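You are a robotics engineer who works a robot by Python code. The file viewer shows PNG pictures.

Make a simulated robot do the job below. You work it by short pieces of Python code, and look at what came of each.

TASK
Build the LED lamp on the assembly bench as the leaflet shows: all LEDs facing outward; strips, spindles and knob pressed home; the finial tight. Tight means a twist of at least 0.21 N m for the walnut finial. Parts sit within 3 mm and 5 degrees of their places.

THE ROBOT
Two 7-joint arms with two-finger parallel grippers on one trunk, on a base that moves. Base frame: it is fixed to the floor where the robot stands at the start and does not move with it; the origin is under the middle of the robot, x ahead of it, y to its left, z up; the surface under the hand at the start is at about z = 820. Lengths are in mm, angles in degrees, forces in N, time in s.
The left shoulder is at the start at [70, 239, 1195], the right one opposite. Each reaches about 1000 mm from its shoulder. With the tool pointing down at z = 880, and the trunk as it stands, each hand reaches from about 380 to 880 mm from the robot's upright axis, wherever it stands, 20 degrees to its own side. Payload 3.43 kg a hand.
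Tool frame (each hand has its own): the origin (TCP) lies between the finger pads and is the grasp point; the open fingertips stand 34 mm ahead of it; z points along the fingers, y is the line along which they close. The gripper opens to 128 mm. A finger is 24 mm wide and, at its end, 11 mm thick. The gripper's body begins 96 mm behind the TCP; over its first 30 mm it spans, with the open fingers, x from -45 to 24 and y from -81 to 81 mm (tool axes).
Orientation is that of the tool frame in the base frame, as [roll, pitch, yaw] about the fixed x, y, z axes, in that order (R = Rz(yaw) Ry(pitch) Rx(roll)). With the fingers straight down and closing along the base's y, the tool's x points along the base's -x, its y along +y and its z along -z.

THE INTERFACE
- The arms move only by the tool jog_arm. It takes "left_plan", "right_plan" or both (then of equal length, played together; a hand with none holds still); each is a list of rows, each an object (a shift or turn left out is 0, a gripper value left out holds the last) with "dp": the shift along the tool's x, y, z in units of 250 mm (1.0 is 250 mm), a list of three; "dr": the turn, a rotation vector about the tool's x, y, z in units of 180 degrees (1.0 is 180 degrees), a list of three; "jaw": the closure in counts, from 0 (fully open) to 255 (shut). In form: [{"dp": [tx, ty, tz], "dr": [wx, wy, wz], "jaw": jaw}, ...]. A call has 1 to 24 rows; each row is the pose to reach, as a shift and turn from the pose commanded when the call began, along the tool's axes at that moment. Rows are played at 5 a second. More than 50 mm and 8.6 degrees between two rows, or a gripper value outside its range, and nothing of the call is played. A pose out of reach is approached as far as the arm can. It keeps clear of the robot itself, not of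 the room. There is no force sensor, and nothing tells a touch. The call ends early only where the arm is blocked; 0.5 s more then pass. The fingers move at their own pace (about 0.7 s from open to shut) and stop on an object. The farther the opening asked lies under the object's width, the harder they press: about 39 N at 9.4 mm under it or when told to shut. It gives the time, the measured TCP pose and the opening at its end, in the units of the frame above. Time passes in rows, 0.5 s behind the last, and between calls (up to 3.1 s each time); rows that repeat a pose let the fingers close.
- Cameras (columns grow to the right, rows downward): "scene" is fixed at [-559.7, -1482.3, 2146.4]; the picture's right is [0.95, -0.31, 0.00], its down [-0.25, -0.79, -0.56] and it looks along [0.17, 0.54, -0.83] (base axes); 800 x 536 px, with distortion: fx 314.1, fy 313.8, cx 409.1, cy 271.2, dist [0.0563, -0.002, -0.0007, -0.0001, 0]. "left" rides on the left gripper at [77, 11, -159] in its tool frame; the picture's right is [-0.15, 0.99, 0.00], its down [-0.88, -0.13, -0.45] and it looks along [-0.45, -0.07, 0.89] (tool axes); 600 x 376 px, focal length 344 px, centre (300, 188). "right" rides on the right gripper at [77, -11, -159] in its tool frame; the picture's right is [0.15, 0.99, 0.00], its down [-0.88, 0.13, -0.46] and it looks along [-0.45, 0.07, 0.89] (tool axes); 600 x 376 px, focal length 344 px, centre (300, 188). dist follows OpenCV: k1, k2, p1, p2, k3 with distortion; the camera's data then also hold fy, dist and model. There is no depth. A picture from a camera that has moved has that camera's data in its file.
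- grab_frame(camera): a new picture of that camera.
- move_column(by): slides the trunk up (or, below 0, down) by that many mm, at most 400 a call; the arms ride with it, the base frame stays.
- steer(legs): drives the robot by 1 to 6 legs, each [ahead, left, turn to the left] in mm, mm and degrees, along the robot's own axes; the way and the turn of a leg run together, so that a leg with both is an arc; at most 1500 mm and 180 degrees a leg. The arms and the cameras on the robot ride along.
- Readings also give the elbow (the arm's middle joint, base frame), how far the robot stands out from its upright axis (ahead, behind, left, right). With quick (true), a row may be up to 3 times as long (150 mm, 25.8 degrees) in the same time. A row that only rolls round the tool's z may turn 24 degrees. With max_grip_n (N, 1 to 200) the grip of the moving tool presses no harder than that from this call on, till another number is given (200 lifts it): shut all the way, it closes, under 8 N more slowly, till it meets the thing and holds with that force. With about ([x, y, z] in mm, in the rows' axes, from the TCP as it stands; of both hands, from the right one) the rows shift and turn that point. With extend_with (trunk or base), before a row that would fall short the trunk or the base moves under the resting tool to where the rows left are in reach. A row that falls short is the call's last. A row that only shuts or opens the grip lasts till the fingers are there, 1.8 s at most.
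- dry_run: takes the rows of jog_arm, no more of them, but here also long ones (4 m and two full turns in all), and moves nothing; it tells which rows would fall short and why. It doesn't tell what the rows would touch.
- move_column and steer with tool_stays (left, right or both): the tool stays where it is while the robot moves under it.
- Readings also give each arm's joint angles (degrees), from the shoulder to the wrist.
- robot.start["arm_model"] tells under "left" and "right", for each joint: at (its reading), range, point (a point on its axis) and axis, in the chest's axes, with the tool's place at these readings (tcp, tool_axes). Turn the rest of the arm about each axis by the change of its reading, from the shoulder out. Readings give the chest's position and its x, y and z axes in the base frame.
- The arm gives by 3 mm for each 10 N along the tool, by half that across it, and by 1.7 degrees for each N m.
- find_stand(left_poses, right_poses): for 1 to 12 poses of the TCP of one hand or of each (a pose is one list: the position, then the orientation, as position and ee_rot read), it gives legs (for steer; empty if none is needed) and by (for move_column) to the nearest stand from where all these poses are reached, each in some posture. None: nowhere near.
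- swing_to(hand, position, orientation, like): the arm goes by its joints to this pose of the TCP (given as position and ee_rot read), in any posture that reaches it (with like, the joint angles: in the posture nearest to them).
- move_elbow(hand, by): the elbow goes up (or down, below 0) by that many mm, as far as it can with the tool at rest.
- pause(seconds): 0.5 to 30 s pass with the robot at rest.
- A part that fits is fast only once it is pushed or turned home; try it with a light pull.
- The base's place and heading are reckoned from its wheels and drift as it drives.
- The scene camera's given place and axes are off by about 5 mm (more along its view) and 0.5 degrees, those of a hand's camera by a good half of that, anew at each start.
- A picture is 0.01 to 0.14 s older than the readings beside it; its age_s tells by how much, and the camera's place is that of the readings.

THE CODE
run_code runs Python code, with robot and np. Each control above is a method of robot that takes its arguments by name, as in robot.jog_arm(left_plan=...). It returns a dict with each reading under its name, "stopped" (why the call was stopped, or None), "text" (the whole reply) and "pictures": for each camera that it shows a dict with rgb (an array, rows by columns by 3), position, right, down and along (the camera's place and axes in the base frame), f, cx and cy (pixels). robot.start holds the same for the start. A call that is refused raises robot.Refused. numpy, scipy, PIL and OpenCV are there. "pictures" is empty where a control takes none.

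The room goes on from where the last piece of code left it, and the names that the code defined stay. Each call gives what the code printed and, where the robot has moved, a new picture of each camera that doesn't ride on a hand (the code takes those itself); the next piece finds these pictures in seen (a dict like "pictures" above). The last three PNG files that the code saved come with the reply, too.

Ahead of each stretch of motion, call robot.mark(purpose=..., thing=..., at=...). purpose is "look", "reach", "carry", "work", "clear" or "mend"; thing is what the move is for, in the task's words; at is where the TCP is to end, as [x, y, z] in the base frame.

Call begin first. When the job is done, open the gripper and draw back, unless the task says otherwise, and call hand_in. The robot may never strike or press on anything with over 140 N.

Request:
begin()

```text
The code runs in /workdir/runs/start0.
time: 0.0
left_position: [440.3, 473.6, 1166.6]
left_ee_rot: [-179.9, 0.1, -179.9]
left_grip_width: 127.9
left_joint angles: [-9.0, 116.2, 22.5, 113.2, 118.4, -90.2, 30.6]
left_elbow: [132.2, 616.7, 1390.2]
right_position: [615.0, 4.9, 1155.2]
right_ee_rot: [-179.9, -0.1, -180.0]
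right_grip_width: 128.1
right_joint angles: [99.9, 11.0, -73.3, 81.5, -82.8, 109.5, -106.8]
right_elbow: [489.5, -290.9, 1275.5]
trunk travel left (down, up): [-675.0, 265.0]
robot x, y, heading: [-0.9, 3.0, 0.0]
stands out: [665.0, 299.0, 707.0, 366.0]
chest position: [4.6, 1.7, 1194.7]
chest axes: [[1.0, 0.0, -0.0036], [0.0, 1.0, -0.0018], [0.0036, 0.0018, 1.0]]
at 0 s; pictures: scene
```

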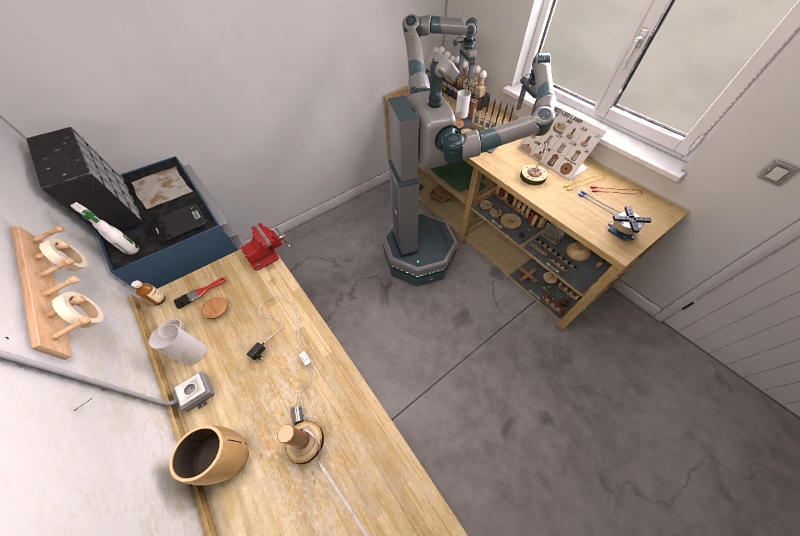

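```python
from PIL import Image
import cv2, os
print(os.getcwd())
print(robot.start.keys())
print(robot.start['arm_model'])
def save(im,name,s=1,crop=None):
    a=im['rgb'] if isinstance(im,dict) else im
    if crop: a=a[crop[1]:crop[3],crop[0]:crop[2]]
    I=Image.fromarray(a)
    if s!=1: I=I.resize((int(I.width*s),int(I.height*s)),Image.LANCZOS)
    I.save(name)
sc=robot.start['pictures']['scene']
save(sc,'sc.png',4,(380,0,700,280))
L0=robot.grab_frame(camera='left')['pictures']['left']
r=robot.grab_frame(camera='right');R0=r['pictures']['right']
print(r['text'])
print({k:v for k,v in R0.items() if k!='rgb'})
save(L0,'L0.png',2);save(R0,'R0.png',2)
```

```text
/workdir/runs/start0
dict_keys(['stopped', 'text', 'time', 'left_position', 'left_ee_rot', 'left_grip_width', 'left_joint angles', 'left_elbow', 'right_position', 'right_ee_rot', 'right_grip_width', 'right_joint angles', 'right_elbow', 'trunk travel left (down, up)', 'robot x, y, heading', 'stands out', 'chest position', 'chest axes', 'pictures', 'arm_model'])
{'left': {'at': [-9.05, 116.21, 22.48, 113.17, 118.37, -90.24, 30.61], 'range': [[-66.0, 170.0], [-23.0, 147.0], [-147.0, 147.0], [2.0, 144.0], [-164.0, 164.0], [-115.0, 115.0], [-172.0, 172.0]], 'point': [[65.7, 161.1, 0.9], [65.7, 237.3, 1.0], [74.4, 352.5, 57.3], [126.3, 615.8, 195.1], [233.5, 585.8, 211.7], [430.6, 469.4, 213.6], [430.9, 469.6, 158.6]], 'axis': [[0.0, -1.0, -0.0018], [0.9881, 0.0003, -0.1537], [-0.0679, -0.8964, -0.4381], [0.2504, 0.4097, -0.8772], [-0.8611, 0.5083, -0.0084], [-0.5083, -0.8612, -0.0057], [-0.0066, -0.0027, 1.0]], 'slides': [False, False, False, False, False, False, False], 'tcp': [432.1, 470.0, -22.4], 'tool_axes': [[-1.0, -0.0011, -0.0066], [-0.0011, 1.0, 0.0027], [0.0066, 0.0027, -1.0]]}, 'right': {'at': [99.87, 10.97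, -73.34, 81.49, -82.82, 109.5, -106.83], 'range': [[-66.0, 170.0], [-23.0, 147.0], [-147.0, 147.0], [2.0, 144.0], [-164.0, 164.0], [-115.0, 115.0], [-172.0, 172.0]], 'point': [[65.7, -165.4, 0.3], [65.7, -241.6, 0.2], [189.9, -266.1, 22.2], [484.0, -292.5, 83.9], [543.7, -206.1, 124.3], [605.7, 0.2, 201.6], [606.1, 0.3, 146.6]], 'axis': [[0.0, -1.0, -0.0018], [0.175, 0.0018, -0.9846], [0.9666, -0.1905, 0.1715], [-0.2214, -0.2831, 0.9332], [0.2709, 0.9014, 0.3377], [-0.9571, 0.2896, -0.0053], [0.0063, 0.0025, -1.0]], 'slides': [False, False, False, False, False, False, False], 'tcp': [607.2, 0.8, -34.4], 'tool_axes': [[-1.0, 0.0001, -0.0063], [0.0, 1.0, 0.0025], [0.0063, 0.0025, -1.0]]}}
taken
{'position': array([ 537.8,   -7. , 1314.8]), 'right': array([-1.462e-01,  9.892e-01, -9.000e-04]), 'down': array([0.8807, 0.1305, 0.4554]), 'along': array([ 0.4506,  0.0658, -0.8902]), 'f': 344.1, 'cx': 300.0, 'cy': 188.0, 'age_s': 0.102}
at 0 s; pictures: sc.png, L0.png, R0.png
```

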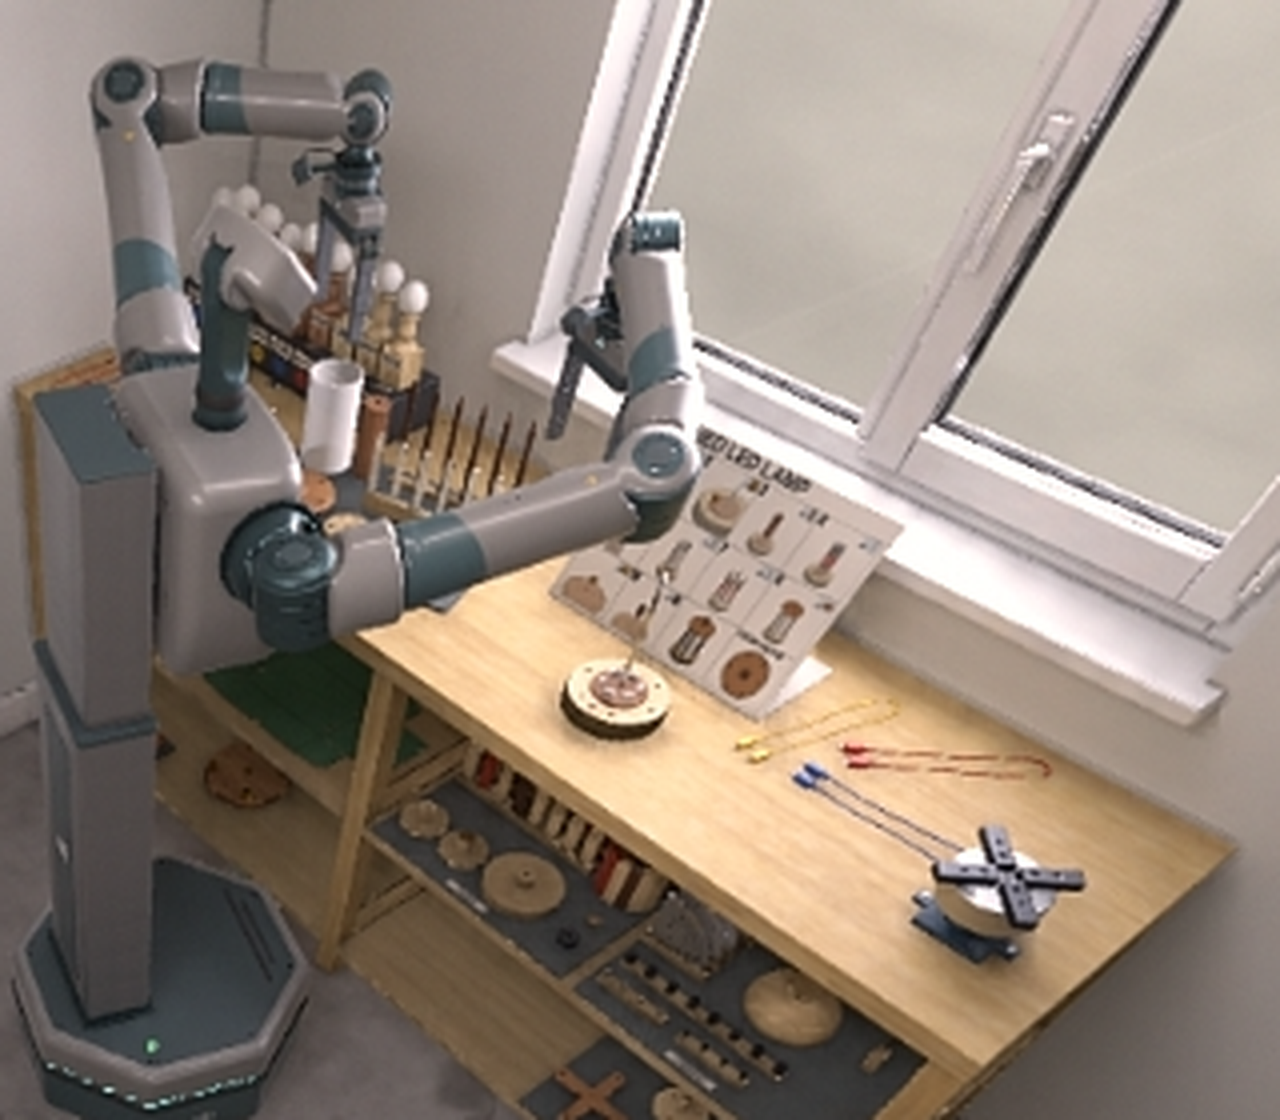

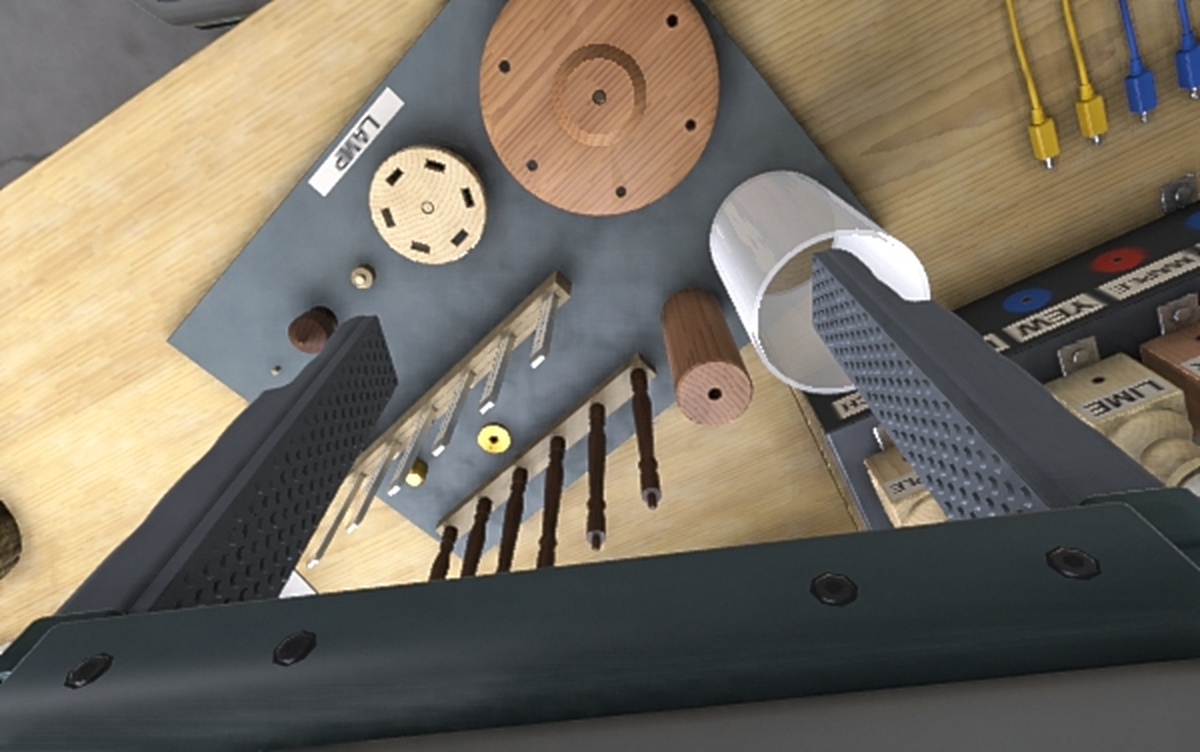

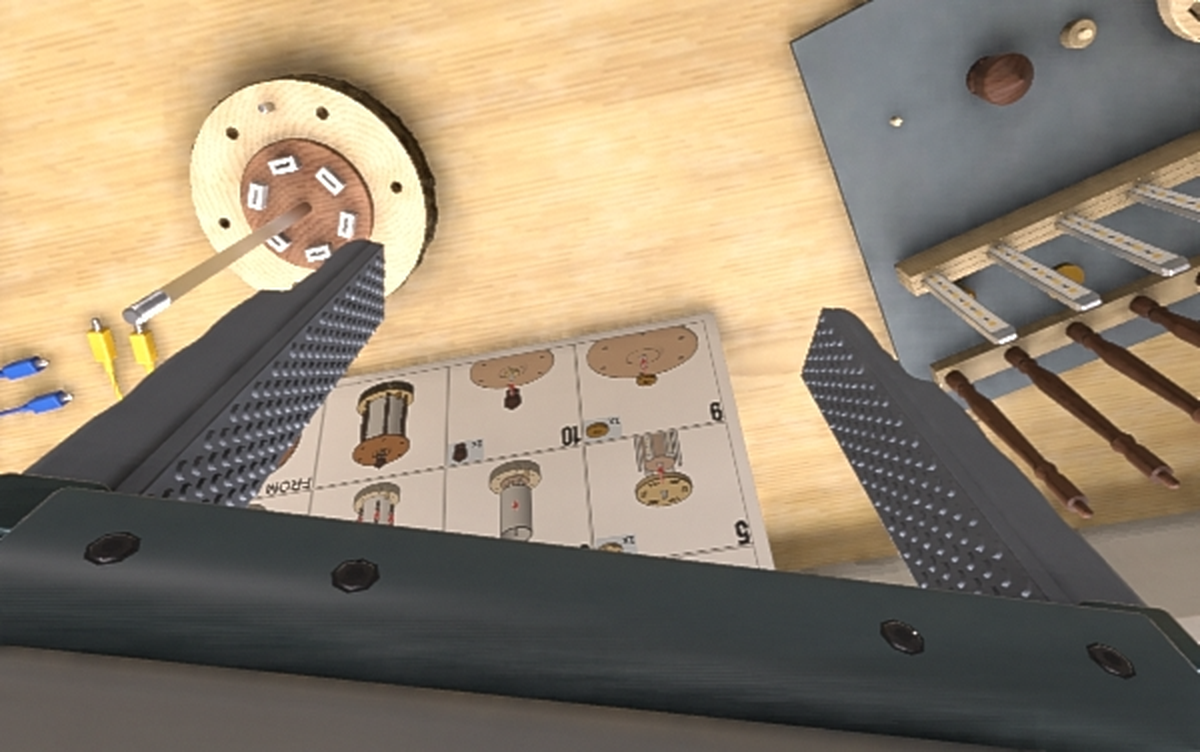

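```python
from scipy.spatial.transform import Rotation as Rot, Slerp
np.set_printoptions(precision=1,suppress=True,linewidth=150)
def ray(p,u,v):
    if 'dist' in p and p['dist'] is not None:
        K=np.array([[p['f'],0,p['cx']],[0,p.get('fy',p['f']),p['cy']],[0,0,1.]])
        x,y=cv2.undistortPoints(np.array([[[u,v]]],float),K,np.array(p['dist'],float))[0,0]
    else:
        x=(u-p['cx'])/p['f'];y=(v-p['cy'])/p['f']
    d=np.array(p['along'])+x*np.array(p['right'])+y*np.array(p['down'])
    return np.array(p['position'],float),d/np.linalg.norm(d)
def onz(p,u,v,z):
    o,d=ray(p,u,v);return o+d*(z-o[2])/d[2]
def proj(p,X):
    X=np.asarray(X,float);q=X-np.array(p['position'])
    x=q@np.array(p['right']);y=q@np.array(p['down']);z=q@np.array(p['along'])
    x=x/z;y=y/z
    if 'dist' in p and p['dist'] is not None:
        k1,k2,p1,p2,k3=p['dist'];r2=x*x+y*y;c=1+k1*r2+k2*r2*r2+k3*r2**3
        x,y=x*c+2*p1*x*y+p2*(r2+2*x*x),y*c+p1*(r2+2*y*y)+2*p2*x*y
    return np.stack([p['cx']+p['f']*x,p['cy']+p.get('fy',p['f'])*y],-1)
def tri(obs):
    A=np.zeros((3,3));b=np.zeros(3)
    rs=[ray(*o) for o in obs]
    for o,d in rs:
        M=np.eye(3)-np.outer(d,d);A+=M;b+=M@o
    X=np.linalg.solve(A,b)
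    return X,[float(np.linalg.norm(np.cross(X-o,d))) for o,d in rs]
print({k:v for k,v in sc.items() if k!='rgb'})
print({k:v for k,v in L0.items() if k!='rgb'})
for n,(u,v,z) in dict(base=(305,206,860),matc=(792,42,820),finial=(1000,78,840),knob=(1078,32,830),small=(895,121,825),leafBL=(712,315,820),rackend=(905,280,835),sp=(945,375,835)).items():
    print(n,onz(R0,u/2,v/2,z))
for n,(u,v,z) in dict(matc=(168,341,820),finial=(310,330,840),knob=(362,277,830),small=(276,370,825),cap=(428,207,830),top=(599,97,835),shade=(790,240,820),core=(690,310,820),nut=(493,438,825),nut2=(415,475,825),rackend=(560,285,835),sp=(643,365,835)).items():
    print(n,onz(L0,u/2,v/2,z))
print(tri([(R0,396,21),(L0,84,170.5)]))
print(tri([(R0,895/2,121/2),(L0,138,185)]))
for n,(u,v) in dict(leafBL=(552,597),leafBR=(760,718),base=(615,700)).items():
    print(n,onz(sc,380+u/4,v/4,820))
save(sc,'sc.png',9,(505,95,615,195))
save(R0['rgb'][::-1,::-1],'R0.png',4,(200,80,480,230))
save(L0['rgb'][::-1,::-1],'L0.png',4,(190,70,490,376))
```

```text
{'position': array([ -559.7, -1482.3,  2146.4]), 'right': array([ 1. , -0.3,  0. ]), 'down': array([-0.3, -0.8, -0.6]), 'along': array([ 0.2,  0.5, -0.8]), 'f': 314.1, 'cx': 409.1, 'cy': 271.2, 'fy': 313.8, 'dist': array([ 0.1, -0. , -0. , -0. ,  0. ]), 'model': 'radial', 'age_s': 0.12}
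{'position': array([ 363.1,  486.5, 1327.9]), 'right': array([ 0.1,  1. , -0. ]), 'down': array([ 0.9, -0.1,  0.5]), 'along': array([ 0.4, -0.1, -0.9]), 'f': 344.1, 'cx': 300.0, 'cy': 188.0, 'age_s': 0.109}
base [ 672.  -184.2  860. ]
matc [530. 117. 820.]
finial [530.9 248.  840. ]
knob [498.3 291.1 830. ]
small [566.3 197.1 825. ]
leafBL [723.2 107.4 820. ]
rackend [670.  237.4 835. ]
sp [740.2 295.3 835. ]
matc [537.7 107.8 820. ]
finial [537.8 234.9 840. ]
knob [505.2 283.3 830. ]
small [573.3 187.8 825. ]
cap [461.  346.3 830. ]
top [405.3 479.2 835. ]
shade [526.4 606.7 820. ]
core [571.8 527.4 820. ]
nut [662.9 349.2 825. ]
nut2 [690.7 272.6 825. ]
rackend [531.4 431.  835. ]
sp [607.1 485.1 835. ]
(array([532.1, 115. , 830.5]), [2.0619744160160796, 2.061974416016338])
(array([567.3, 193.5, 835.3]), [1.6990844911910221, 1.6990844911910288])
leafBL [728.1 108.3 820. ]
leafBR [ 881.2 -269.8  820. ]
base [ 694.2 -160.1  820. ]
at 0 s; pictures: sc.png, R0.png, L0.png
```

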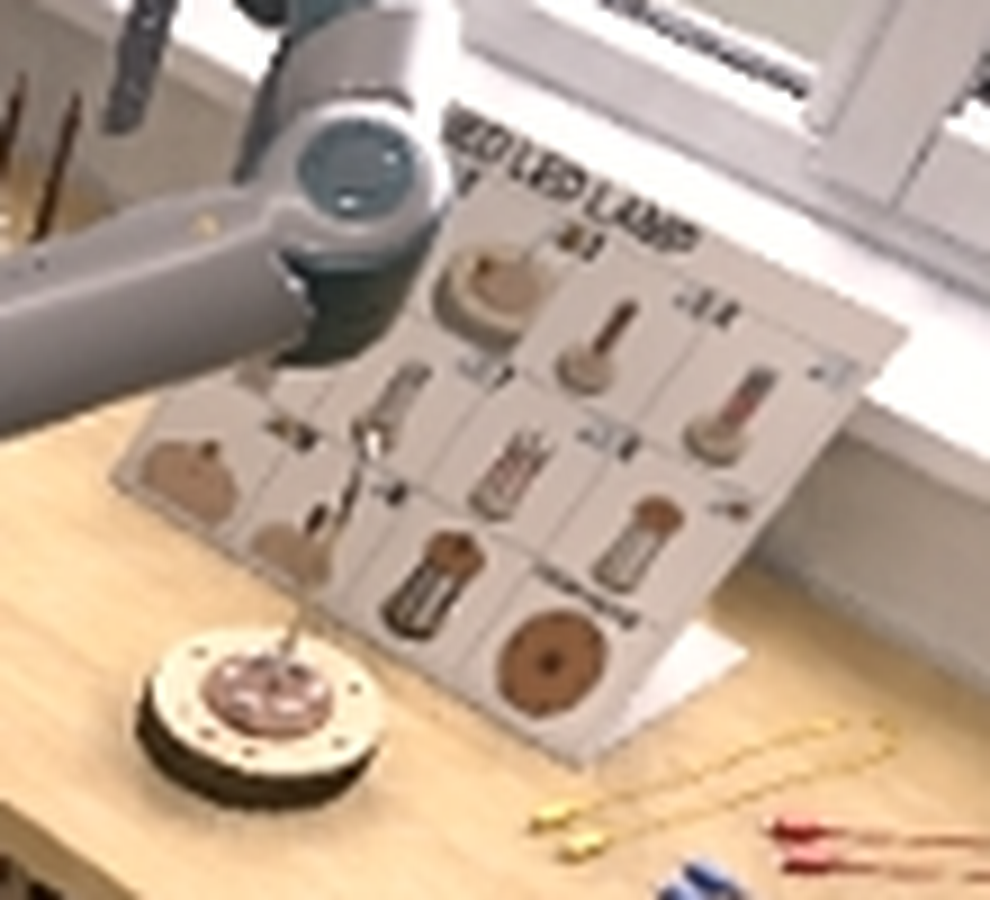

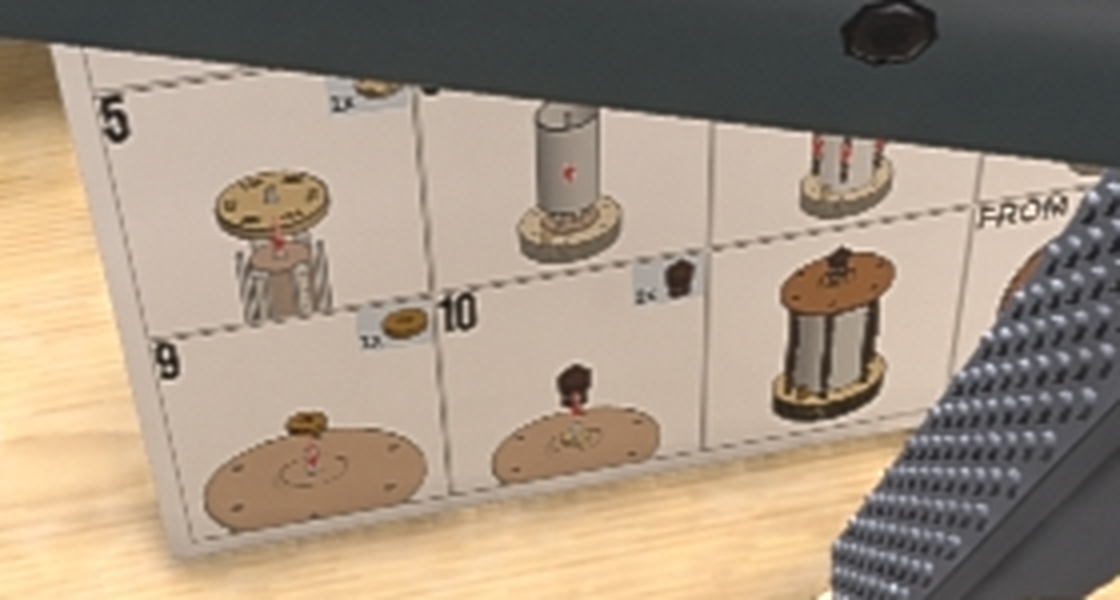

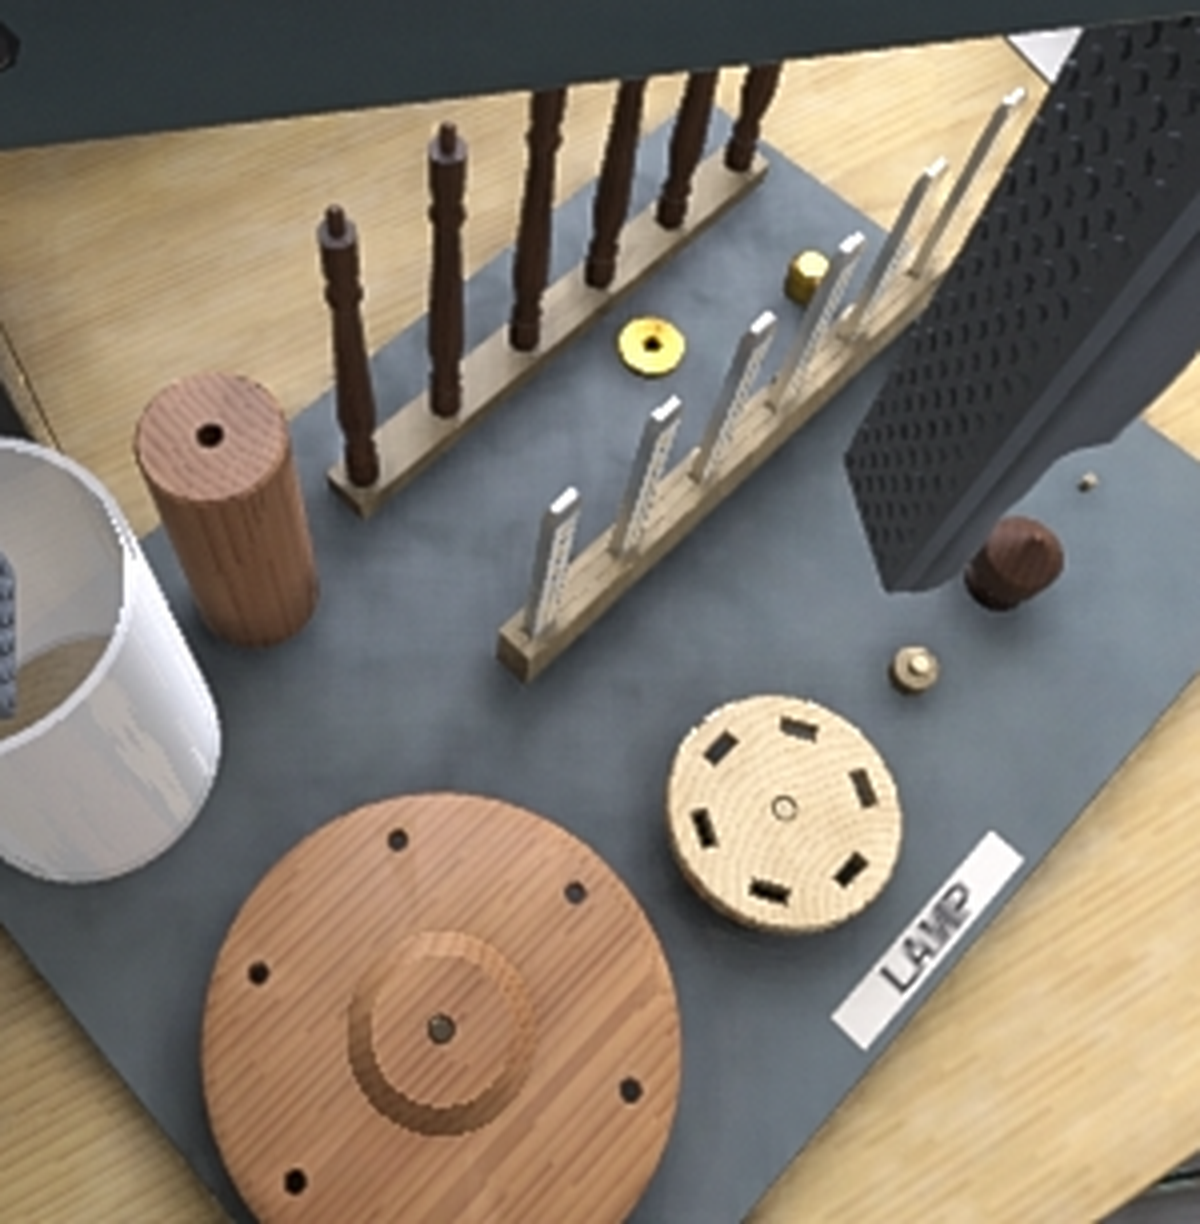

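```python
import pickle
def RM(e): return Rot.from_euler('xyz',e,degrees=True).as_matrix()
def EU(R): return Rot.from_matrix(R).as_euler('xyz',degrees=True)
def Rz(a): return Rot.from_euler('z',a,degrees=True).as_matrix()
def Ry(a): return Rot.from_euler('y',a,degrees=True).as_matrix()
def Rx(a): return Rot.from_euler('x',a,degrees=True).as_matrix()
RD=np.diag([-1.,1,-1])
def ori(az,tilt=0,roll=0):
    # az: heading of tool -x (away from camera); tilt: fingers swing from straight down toward heading
    return Rz(az)@Ry(-tilt)@RD@Rz(roll)
ST=dict(robot.start)
CMD={h:[np.array(ST[h+'_position'],float),RM(ST[h+'_ee_rot'])] for h in('left','right')}
JAW={'left':0,'right':0}
def meas(h): return np.array(ST[h+'_position'],float),RM(ST[h+'_ee_rot'])
def upd(r):
    for k,v in r.items():
        if k not in('pictures',): ST[k]=v
def row(h,p,R,j=None,c=None):
    p0,R0_=c if c is not None else CMD[h]
    d={'dp':list(map(float,R0_.T@(p-p0)/250)),'dr':list(map(float,Rot.from_matrix(R0_.T@R).as_rotvec()/np.pi))}
    if j is not None: d['jaw']=float(j)
    return d
def dry(h,poses):
    r=robot.dry_run(**{h+'_plan':[row(h,np.array(p,float),R) for p,R in poses]})
    return r['text']
# rod top
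for z in (1050,1080,1100,1120): print(z,onz(R0,66,157.5,z))
for z in (1050,1100,1150): print(z,onz(sc,505+905/9,95+325/9,z))
R=ori(20,38)
cam=np.array([590,-150,1255.]);p=cam-R@np.array([77,-11,-159.])
print(p,R)
print(dry('right',[(p,R)]))
```

```text
1050 [ 672.2 -183.1 1050. ]
1080 [ 657.  -163.2 1080. ]
1100 [ 646.8 -149.9 1100. ]
1120 [ 636.7 -136.6 1120. ]
1050 [1054.4 -182.3 1050. ]
1100 [ 980.8 -241.6 1100. ]
1150 [ 907.2 -300.9 1150. ]
[ 735.2  -85.4 1177.1] [[-0.7 -0.3  0.6]
 [-0.3  0.9  0.2]
 [-0.6  0.  -0.8]]
every row is in reach
at 0 s; pictures: scene
```

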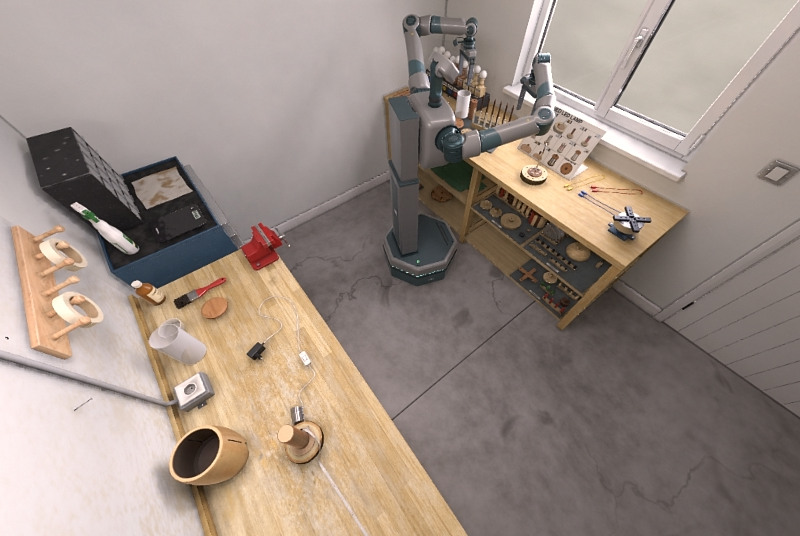

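```python
PICS={}
def pic(h,name=None):
    r=robot.grab_frame(camera=h);p=dict(r['pictures'][h])
    if h!='scene': p['tcp'],p['R']=meas(h);p['hand']=h;p['grip']=ST[h+'_grip_width']
    if name:
        PICS[name]=p;pickle.dump(p,open(name+'.pkl','wb'))
    return p
def path(h,wps,step=42,astep=8.0,ease=True,start=None):
    # wps: list of (p,R,jaw or None); rows spaced along the polyline
    p0,R0_=start if start is not None else CMD[h]
    P=[np.array(p0,float)];Rs=[R0_];J=[JAW[h]]
    for w in wps:
        P.append(np.array(w[0],float));Rs.append(w[1] if w[1] is not None else Rs[-1]);J.append(w[2] if len(w)>2 and w[2] is not None else J[-1])
    out=[]
    for i in range(1,len(P)):
        st=wps[i-1][3] if len(wps[i-1])>3 else step
        d=np.linalg.norm(P[i]-P[i-1]);rv=Rot.from_matrix(Rs[i-1].T@Rs[i]).as_rotvec();a=np.degrees(np.linalg.norm(rv))
        n=max(1,int(np.ceil(max(d/st,a/astep)-1e-6)))
        for k in range(1,n+1):
            t=k/n
            out.append((P[i-1]+t*(P[i]-P[i-1]),Rs[i-1]@Rot.from_rotvec(rv*t).as_matrix(),J[i-1]+t*(J[i]-J[i-1])))
    return out
def play(rows,verbose=True,**kw):
    # rows: {hand:[(p,R,j),...]}
    n=max(len(v) for v in rows.values())
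    rows={h:list(v)+[v[-1]]*(n-len(v)) for h,v in rows.items()}
    nch=int(np.ceil(n/24));sz=int(np.ceil(n/nch))
    for i in range(0,n,sz):
        args={h+'_plan':[row(h,p,R,j) for p,R,j in v[i:i+sz]] for h,v in rows.items()}
        r=robot.jog_arm(**args,**kw);upd(r)
        for h,v in rows.items():
            p,R,j=v[i:i+sz][-1];CMD[h]=[p.copy(),R.copy()];JAW[h]=j
        if r['stopped']:
            print('STOPPED',r['stopped']);print(r['text'])
            for h in rows: CMD[h]=list(meas(h))
            return r
    if verbose:
        for h in rows: rep(h)
    return r
def rep(h):
    p,R=meas(h)
    print(h,'t',ST['time'],'pos',p,'err',p-CMD[h][0],'rot err',np.degrees(Rot.from_matrix(R@CMD[h][1].T).as_rotvec()).round(2).tolist(),'grip',ST[h+'_grip_width'],'q',ST[h+'_joint angles'])
def go(h,*wps,step=42,astep=8.0,**kw):
    return play({h:path(h,list(wps),step,astep)},**kw)
R=ori(15,22);p=np.array([590,-130,1215.])-R@np.array([77,-11,-159.]);print(p)
robot.mark(purpose='look',thing='leaflet',at=list(map(float,p)))
r=go('right',(p,R))
print(r['text'])
a=pic('right','leaf1');save(a['rgb'][::-1,::-1],'a.png',2.5)
```

```text
[ 713.6  -85.5 1096.4]
right t 2.1 pos [ 714.6  -87.9 1096.7] err [ 1.  -2.4  0.3] rot err [0.18, 0.05, -0.33] grip 128.1 q [97.5, 26.6, -82.3, 92.1, -100.0, 86.5, -129.2]
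time: 2.1
left_position: [440.3, 473.9, 1166.3]
left_ee_rot: [-179.9, 0.0, 180.0]
left_grip_width: 127.9
left_joint angles: [-9.1, 116.1, 22.4, 113.1, 118.3, -90.3, 30.5]
left_elbow: [129.5, 621.1, 1386.3]
right_position: [714.6, -87.9, 1096.7]
right_ee_rot: [179.8, 22.0, -165.4]
right_grip_width: 128.1
right_joint angles: [97.5, 26.6, -82.3, 92.1, -100.0, 86.5, -129.2]
right_elbow: [463.0, -403.5, 1252.8]
right joints allow a turn about the tool's z of: [310.0, -40.0]
trunk travel left (down, up): [-675.0, 265.0]
robot x, y, heading: [-0.9, 3.0, 0.0]
stands out: [756.0, 299.0, 707.0, 475.0]
chest position: [4.6, 1.2, 1195.2]
chest axes: [[1.0, -0.0001, -0.0036], [0.0001, 1.0, -0.0013], [0.0036, 0.0013, 1.0]]
at 2 s; pictures: scene, a.png
```

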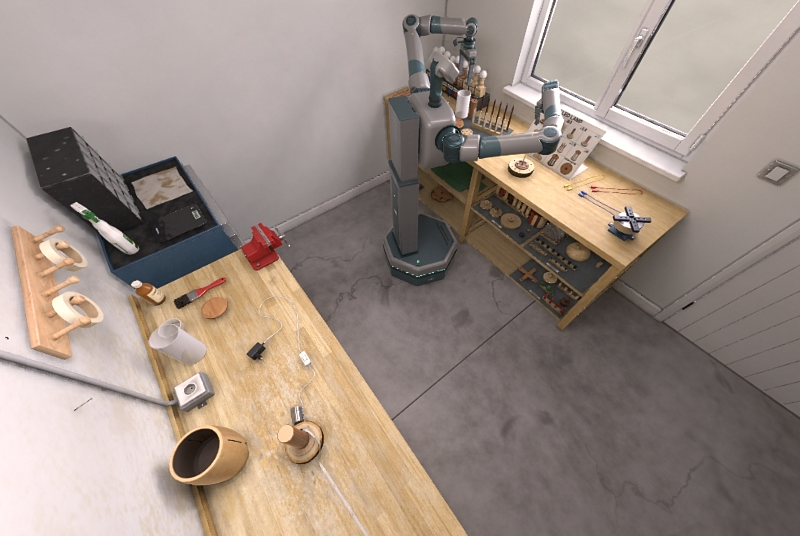

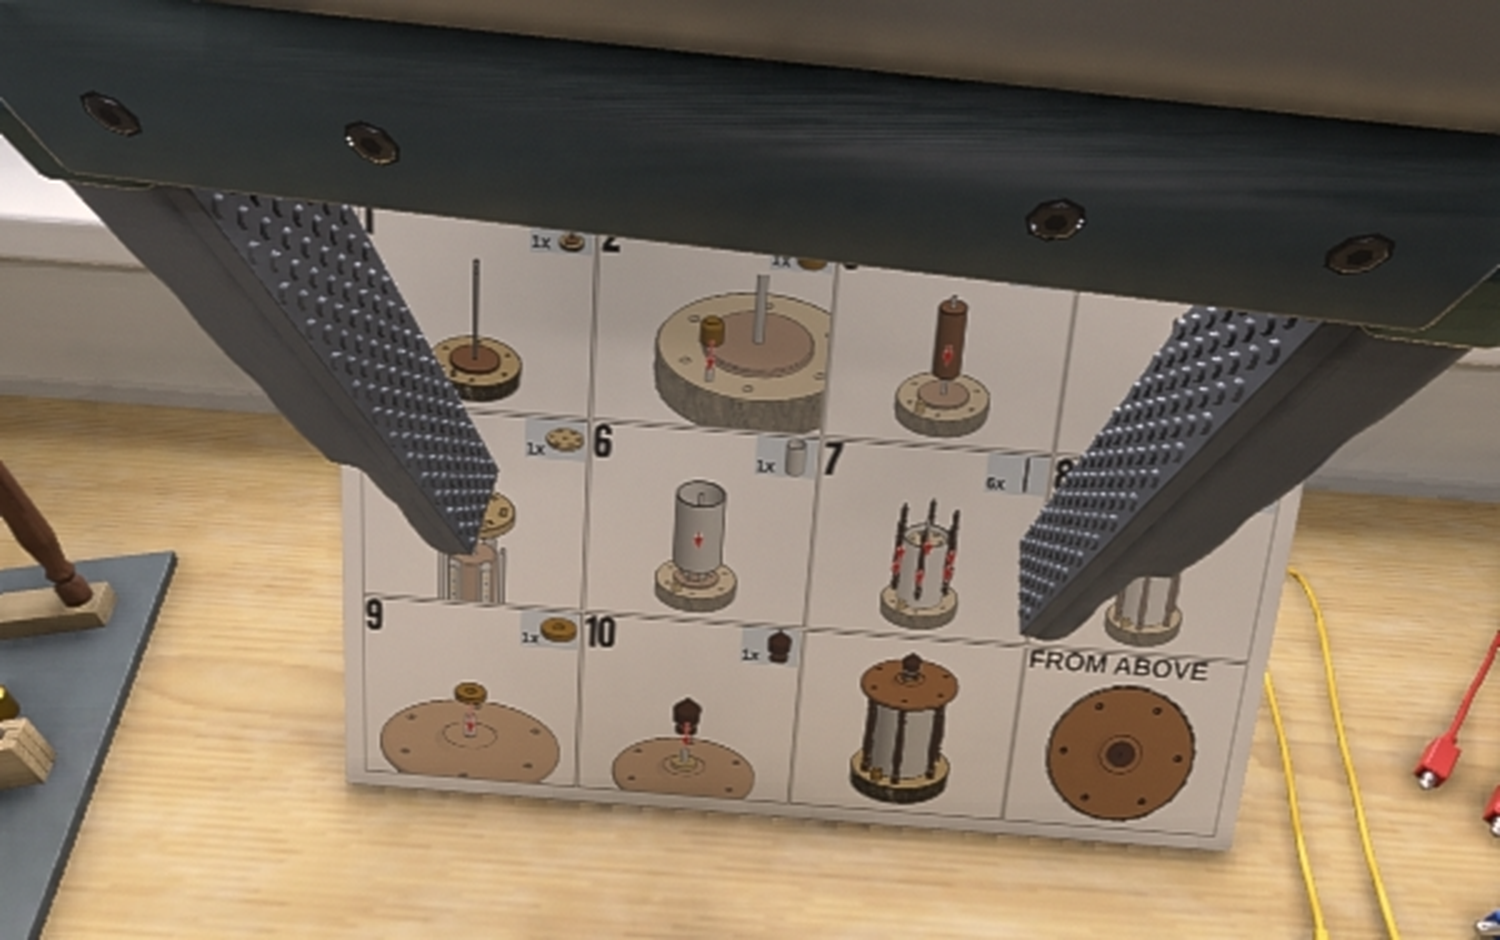

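```python
s1=pic('scene','s1')
A=np.hstack([sc['rgb'][100:210,470:610],s1['rgb'][100:210,470:610]])
save(A,'a.png',6)
save(PICS['leaf1']['rgb'][::-1,::-1],'b.png',5,(140,80,440,260))
```

```text
at 2 s; pictures: a.png, b.png
```

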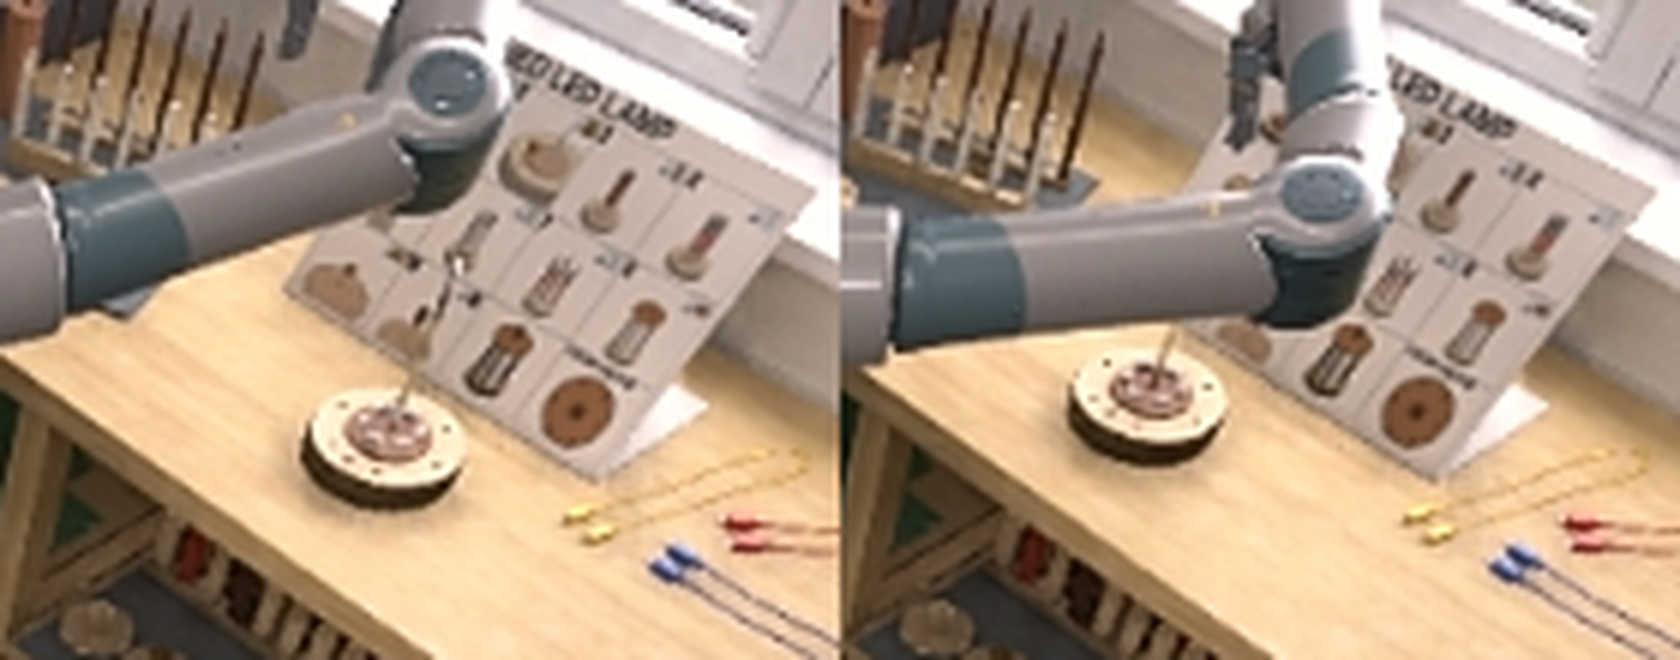

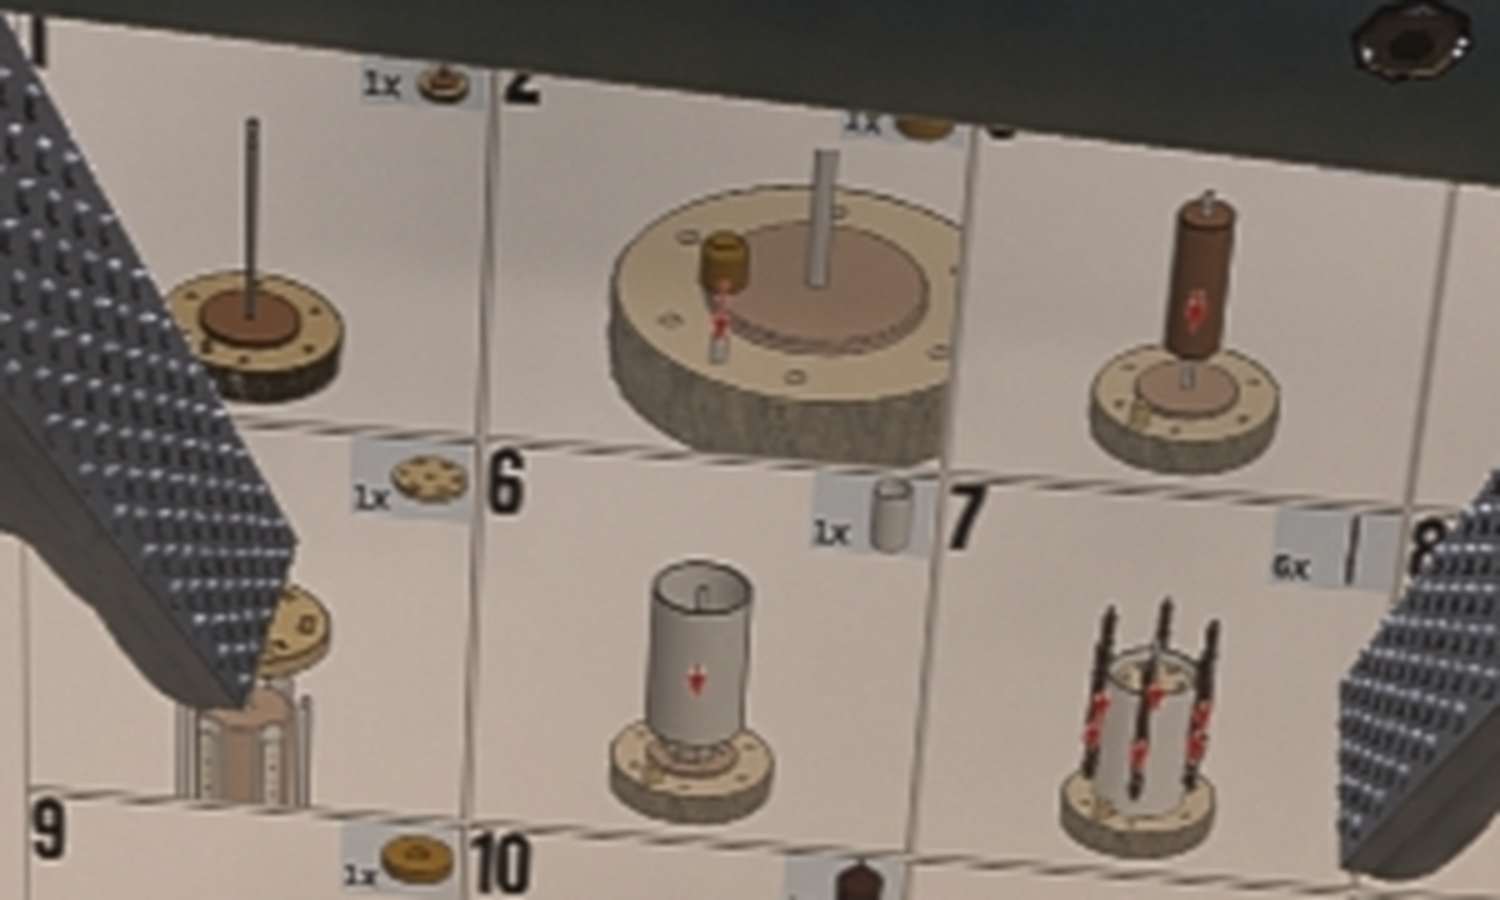

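```python
b0=onz(sc,470+385/6,100+437/6,860);b1=onz(s1,470+(1148-840)/6,100+393/6,860)
print(b0,b1,b1-b0)
bn=np.array([672,-184,860])+b1-b0
print(bn, proj(PICS['leaf1'],[bn[0],bn[1],1050]))
s2=pic('scene','s2')
l=pic('left','L1');save(l,'a.png',2)
rr=pic('right','R1');save(rr,'b.png',2)
d=np.abs(cv2.GaussianBlur(s2['rgb'].astype(float),(5,5),0)-cv2.GaussianBlur(sc['rgb'].astype(float),(5,5),0)).sum(2)
save(np.clip(d*3,0,255).astype(np.uint8),'c.png',1.5)
```

```text
[ 669.  -182.9  860. ] [629.4 -94.8 860. ] [-39.6  88.1   0. ]
[632.4 -95.9 860. ] [357.4 -17.8]
at 2 s; pictures: a.png, b.png, c.png
```

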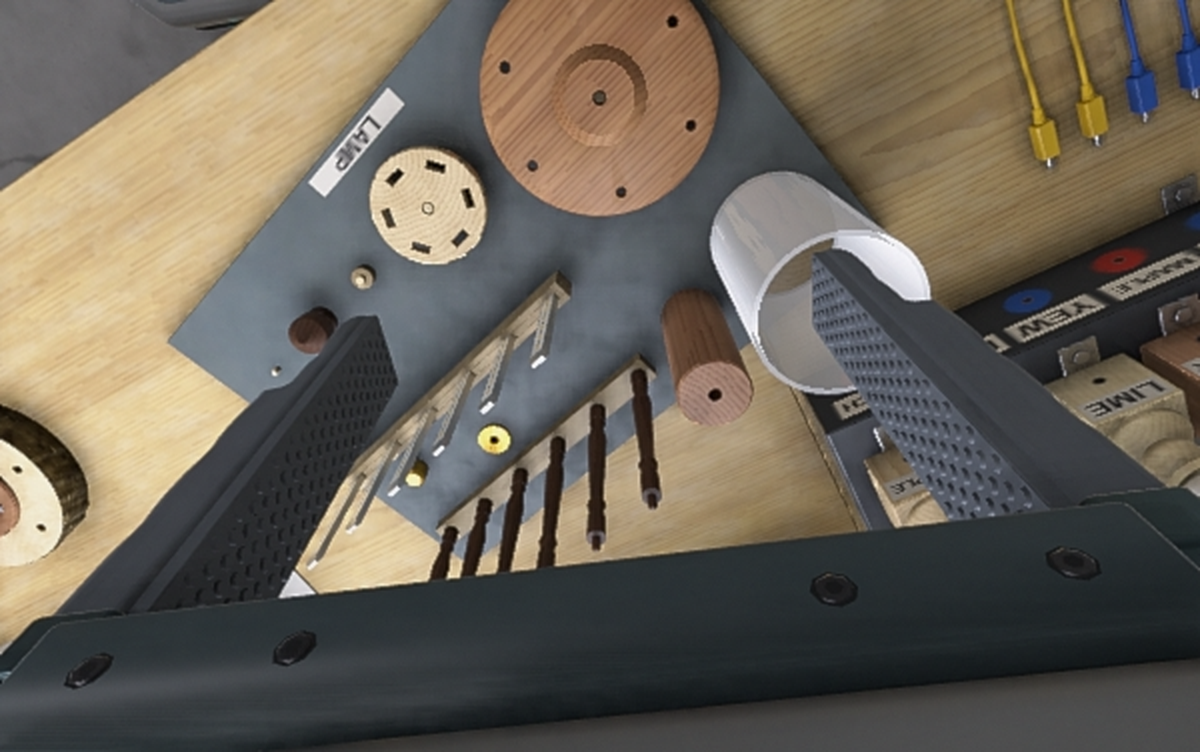

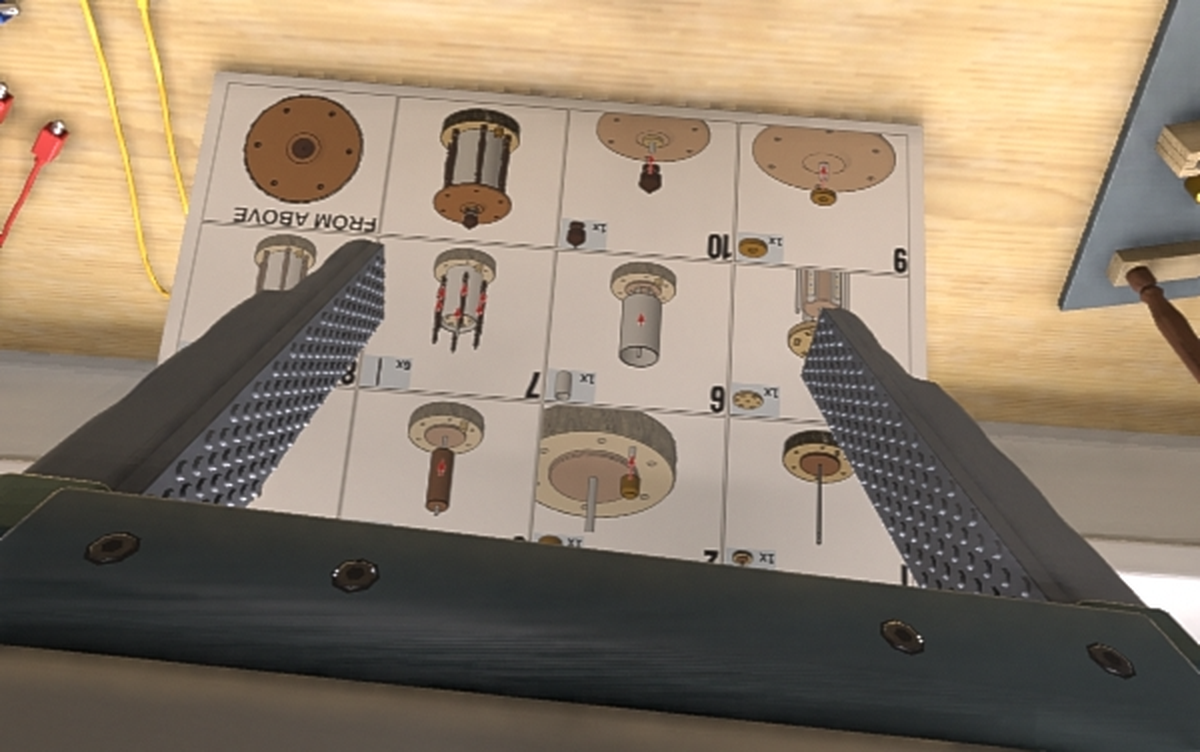

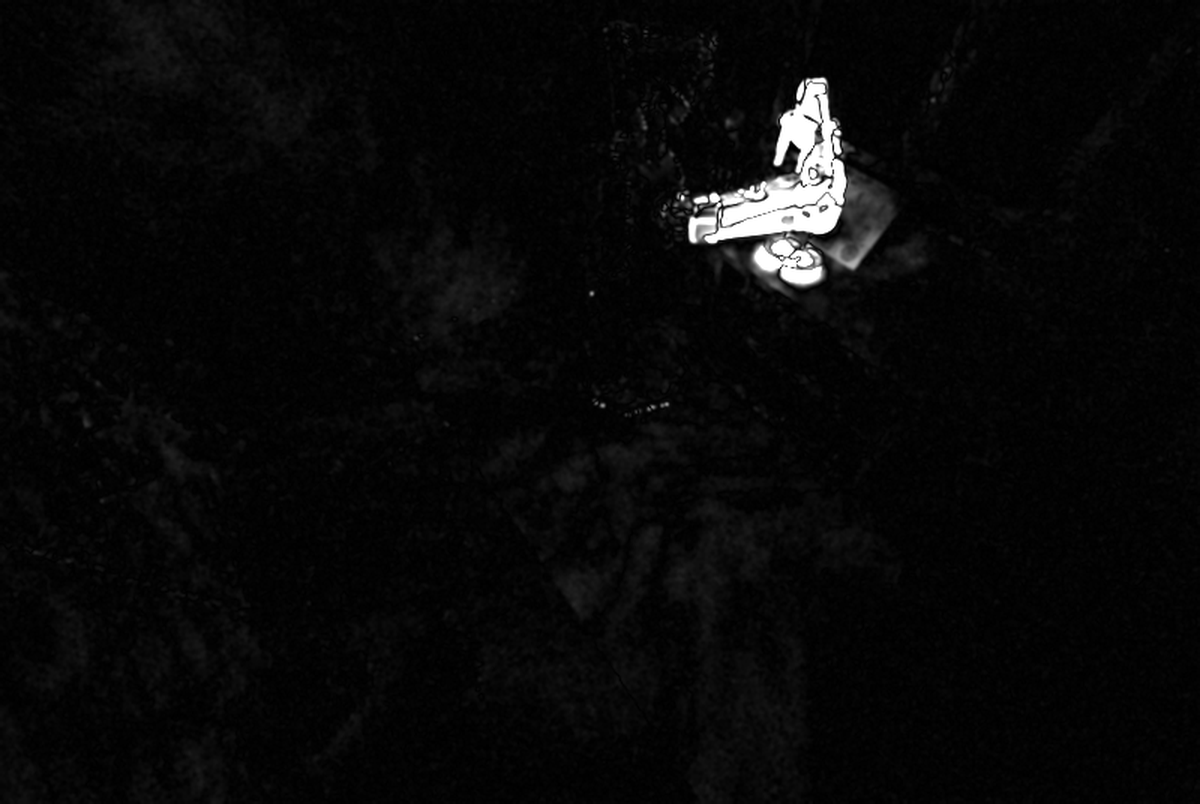

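```python
from PIL import ImageDraw
def zoom(p,box,s,name=None,pts=None,lines=None,grid=10,gain=1,gamma=1):
    a=p['rgb'] if isinstance(p,dict) else p
    x0,y0,x1,y1=[int(round(v)) for v in box]
    I=Image.fromarray(a).crop((x0,y0,x1,y1)).resize(((x1-x0)*s,(y1-y0)*s),Image.BICUBIC)
    if gain!=1 or gamma!=1: I=Image.fromarray(np.clip(255*(np.array(I)/255.)**gamma*gain,0,255).astype(np.uint8))
    D=ImageDraw.Draw(I)
    # continuous pixel coords: pixel i covers [i,i+1)
    f=lambda u,v:((u-x0)*s,(v-y0)*s)
    if grid:
        for u in range((x0//grid+1)*grid,x1,grid):
            D.line([f(u,y0),(f(u,y0)[0],8)],fill=(255,0,0));D.text((f(u,y0)[0]+2,8),str(u),fill=(255,0,0))
        for v in range((y0//grid+1)*grid,y1,grid):
            D.line([f(x0,v),(8,f(x0,v)[1])],fill=(255,0,0));D.text((10,f(x0,v)[1]-5),str(v),fill=(255,0,0))
    if pts is not None:
        for u,v in np.reshape(pts,(-1,2)):
            X,Y=f(u,v);D.line([X-4,Y,X+4,Y],fill=(0,255,0));D.line([X,Y-4,X,Y+4],fill=(0,255,0))
    if lines is not None:
        for ln in lines: D.line([f(u,v) for u,v in ln],fill=(0,255,255))
    if name: I.save(name)
    return I
PICS['L0']=L0;PICS['R0']=R0
L0['tcp']=np.array(robot.start['left_position']);L0['R']=RM(robot.start['left_ee_rot']);L0['hand']='left'
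R0['tcp']=np.array(robot.start['right_position']);R0['R']=RM(robot.start['right_ee_rot']);R0['hand']='right'
zoom(L0,(140,120,340,300),6,'a.png')
zoom(R0,(430,0,600,270),5,'b.png')
zoom(R0,(50,25,230,175),7,'c.png')
```

```text
at 2 s; pictures: a.png, b.png, c.png
```

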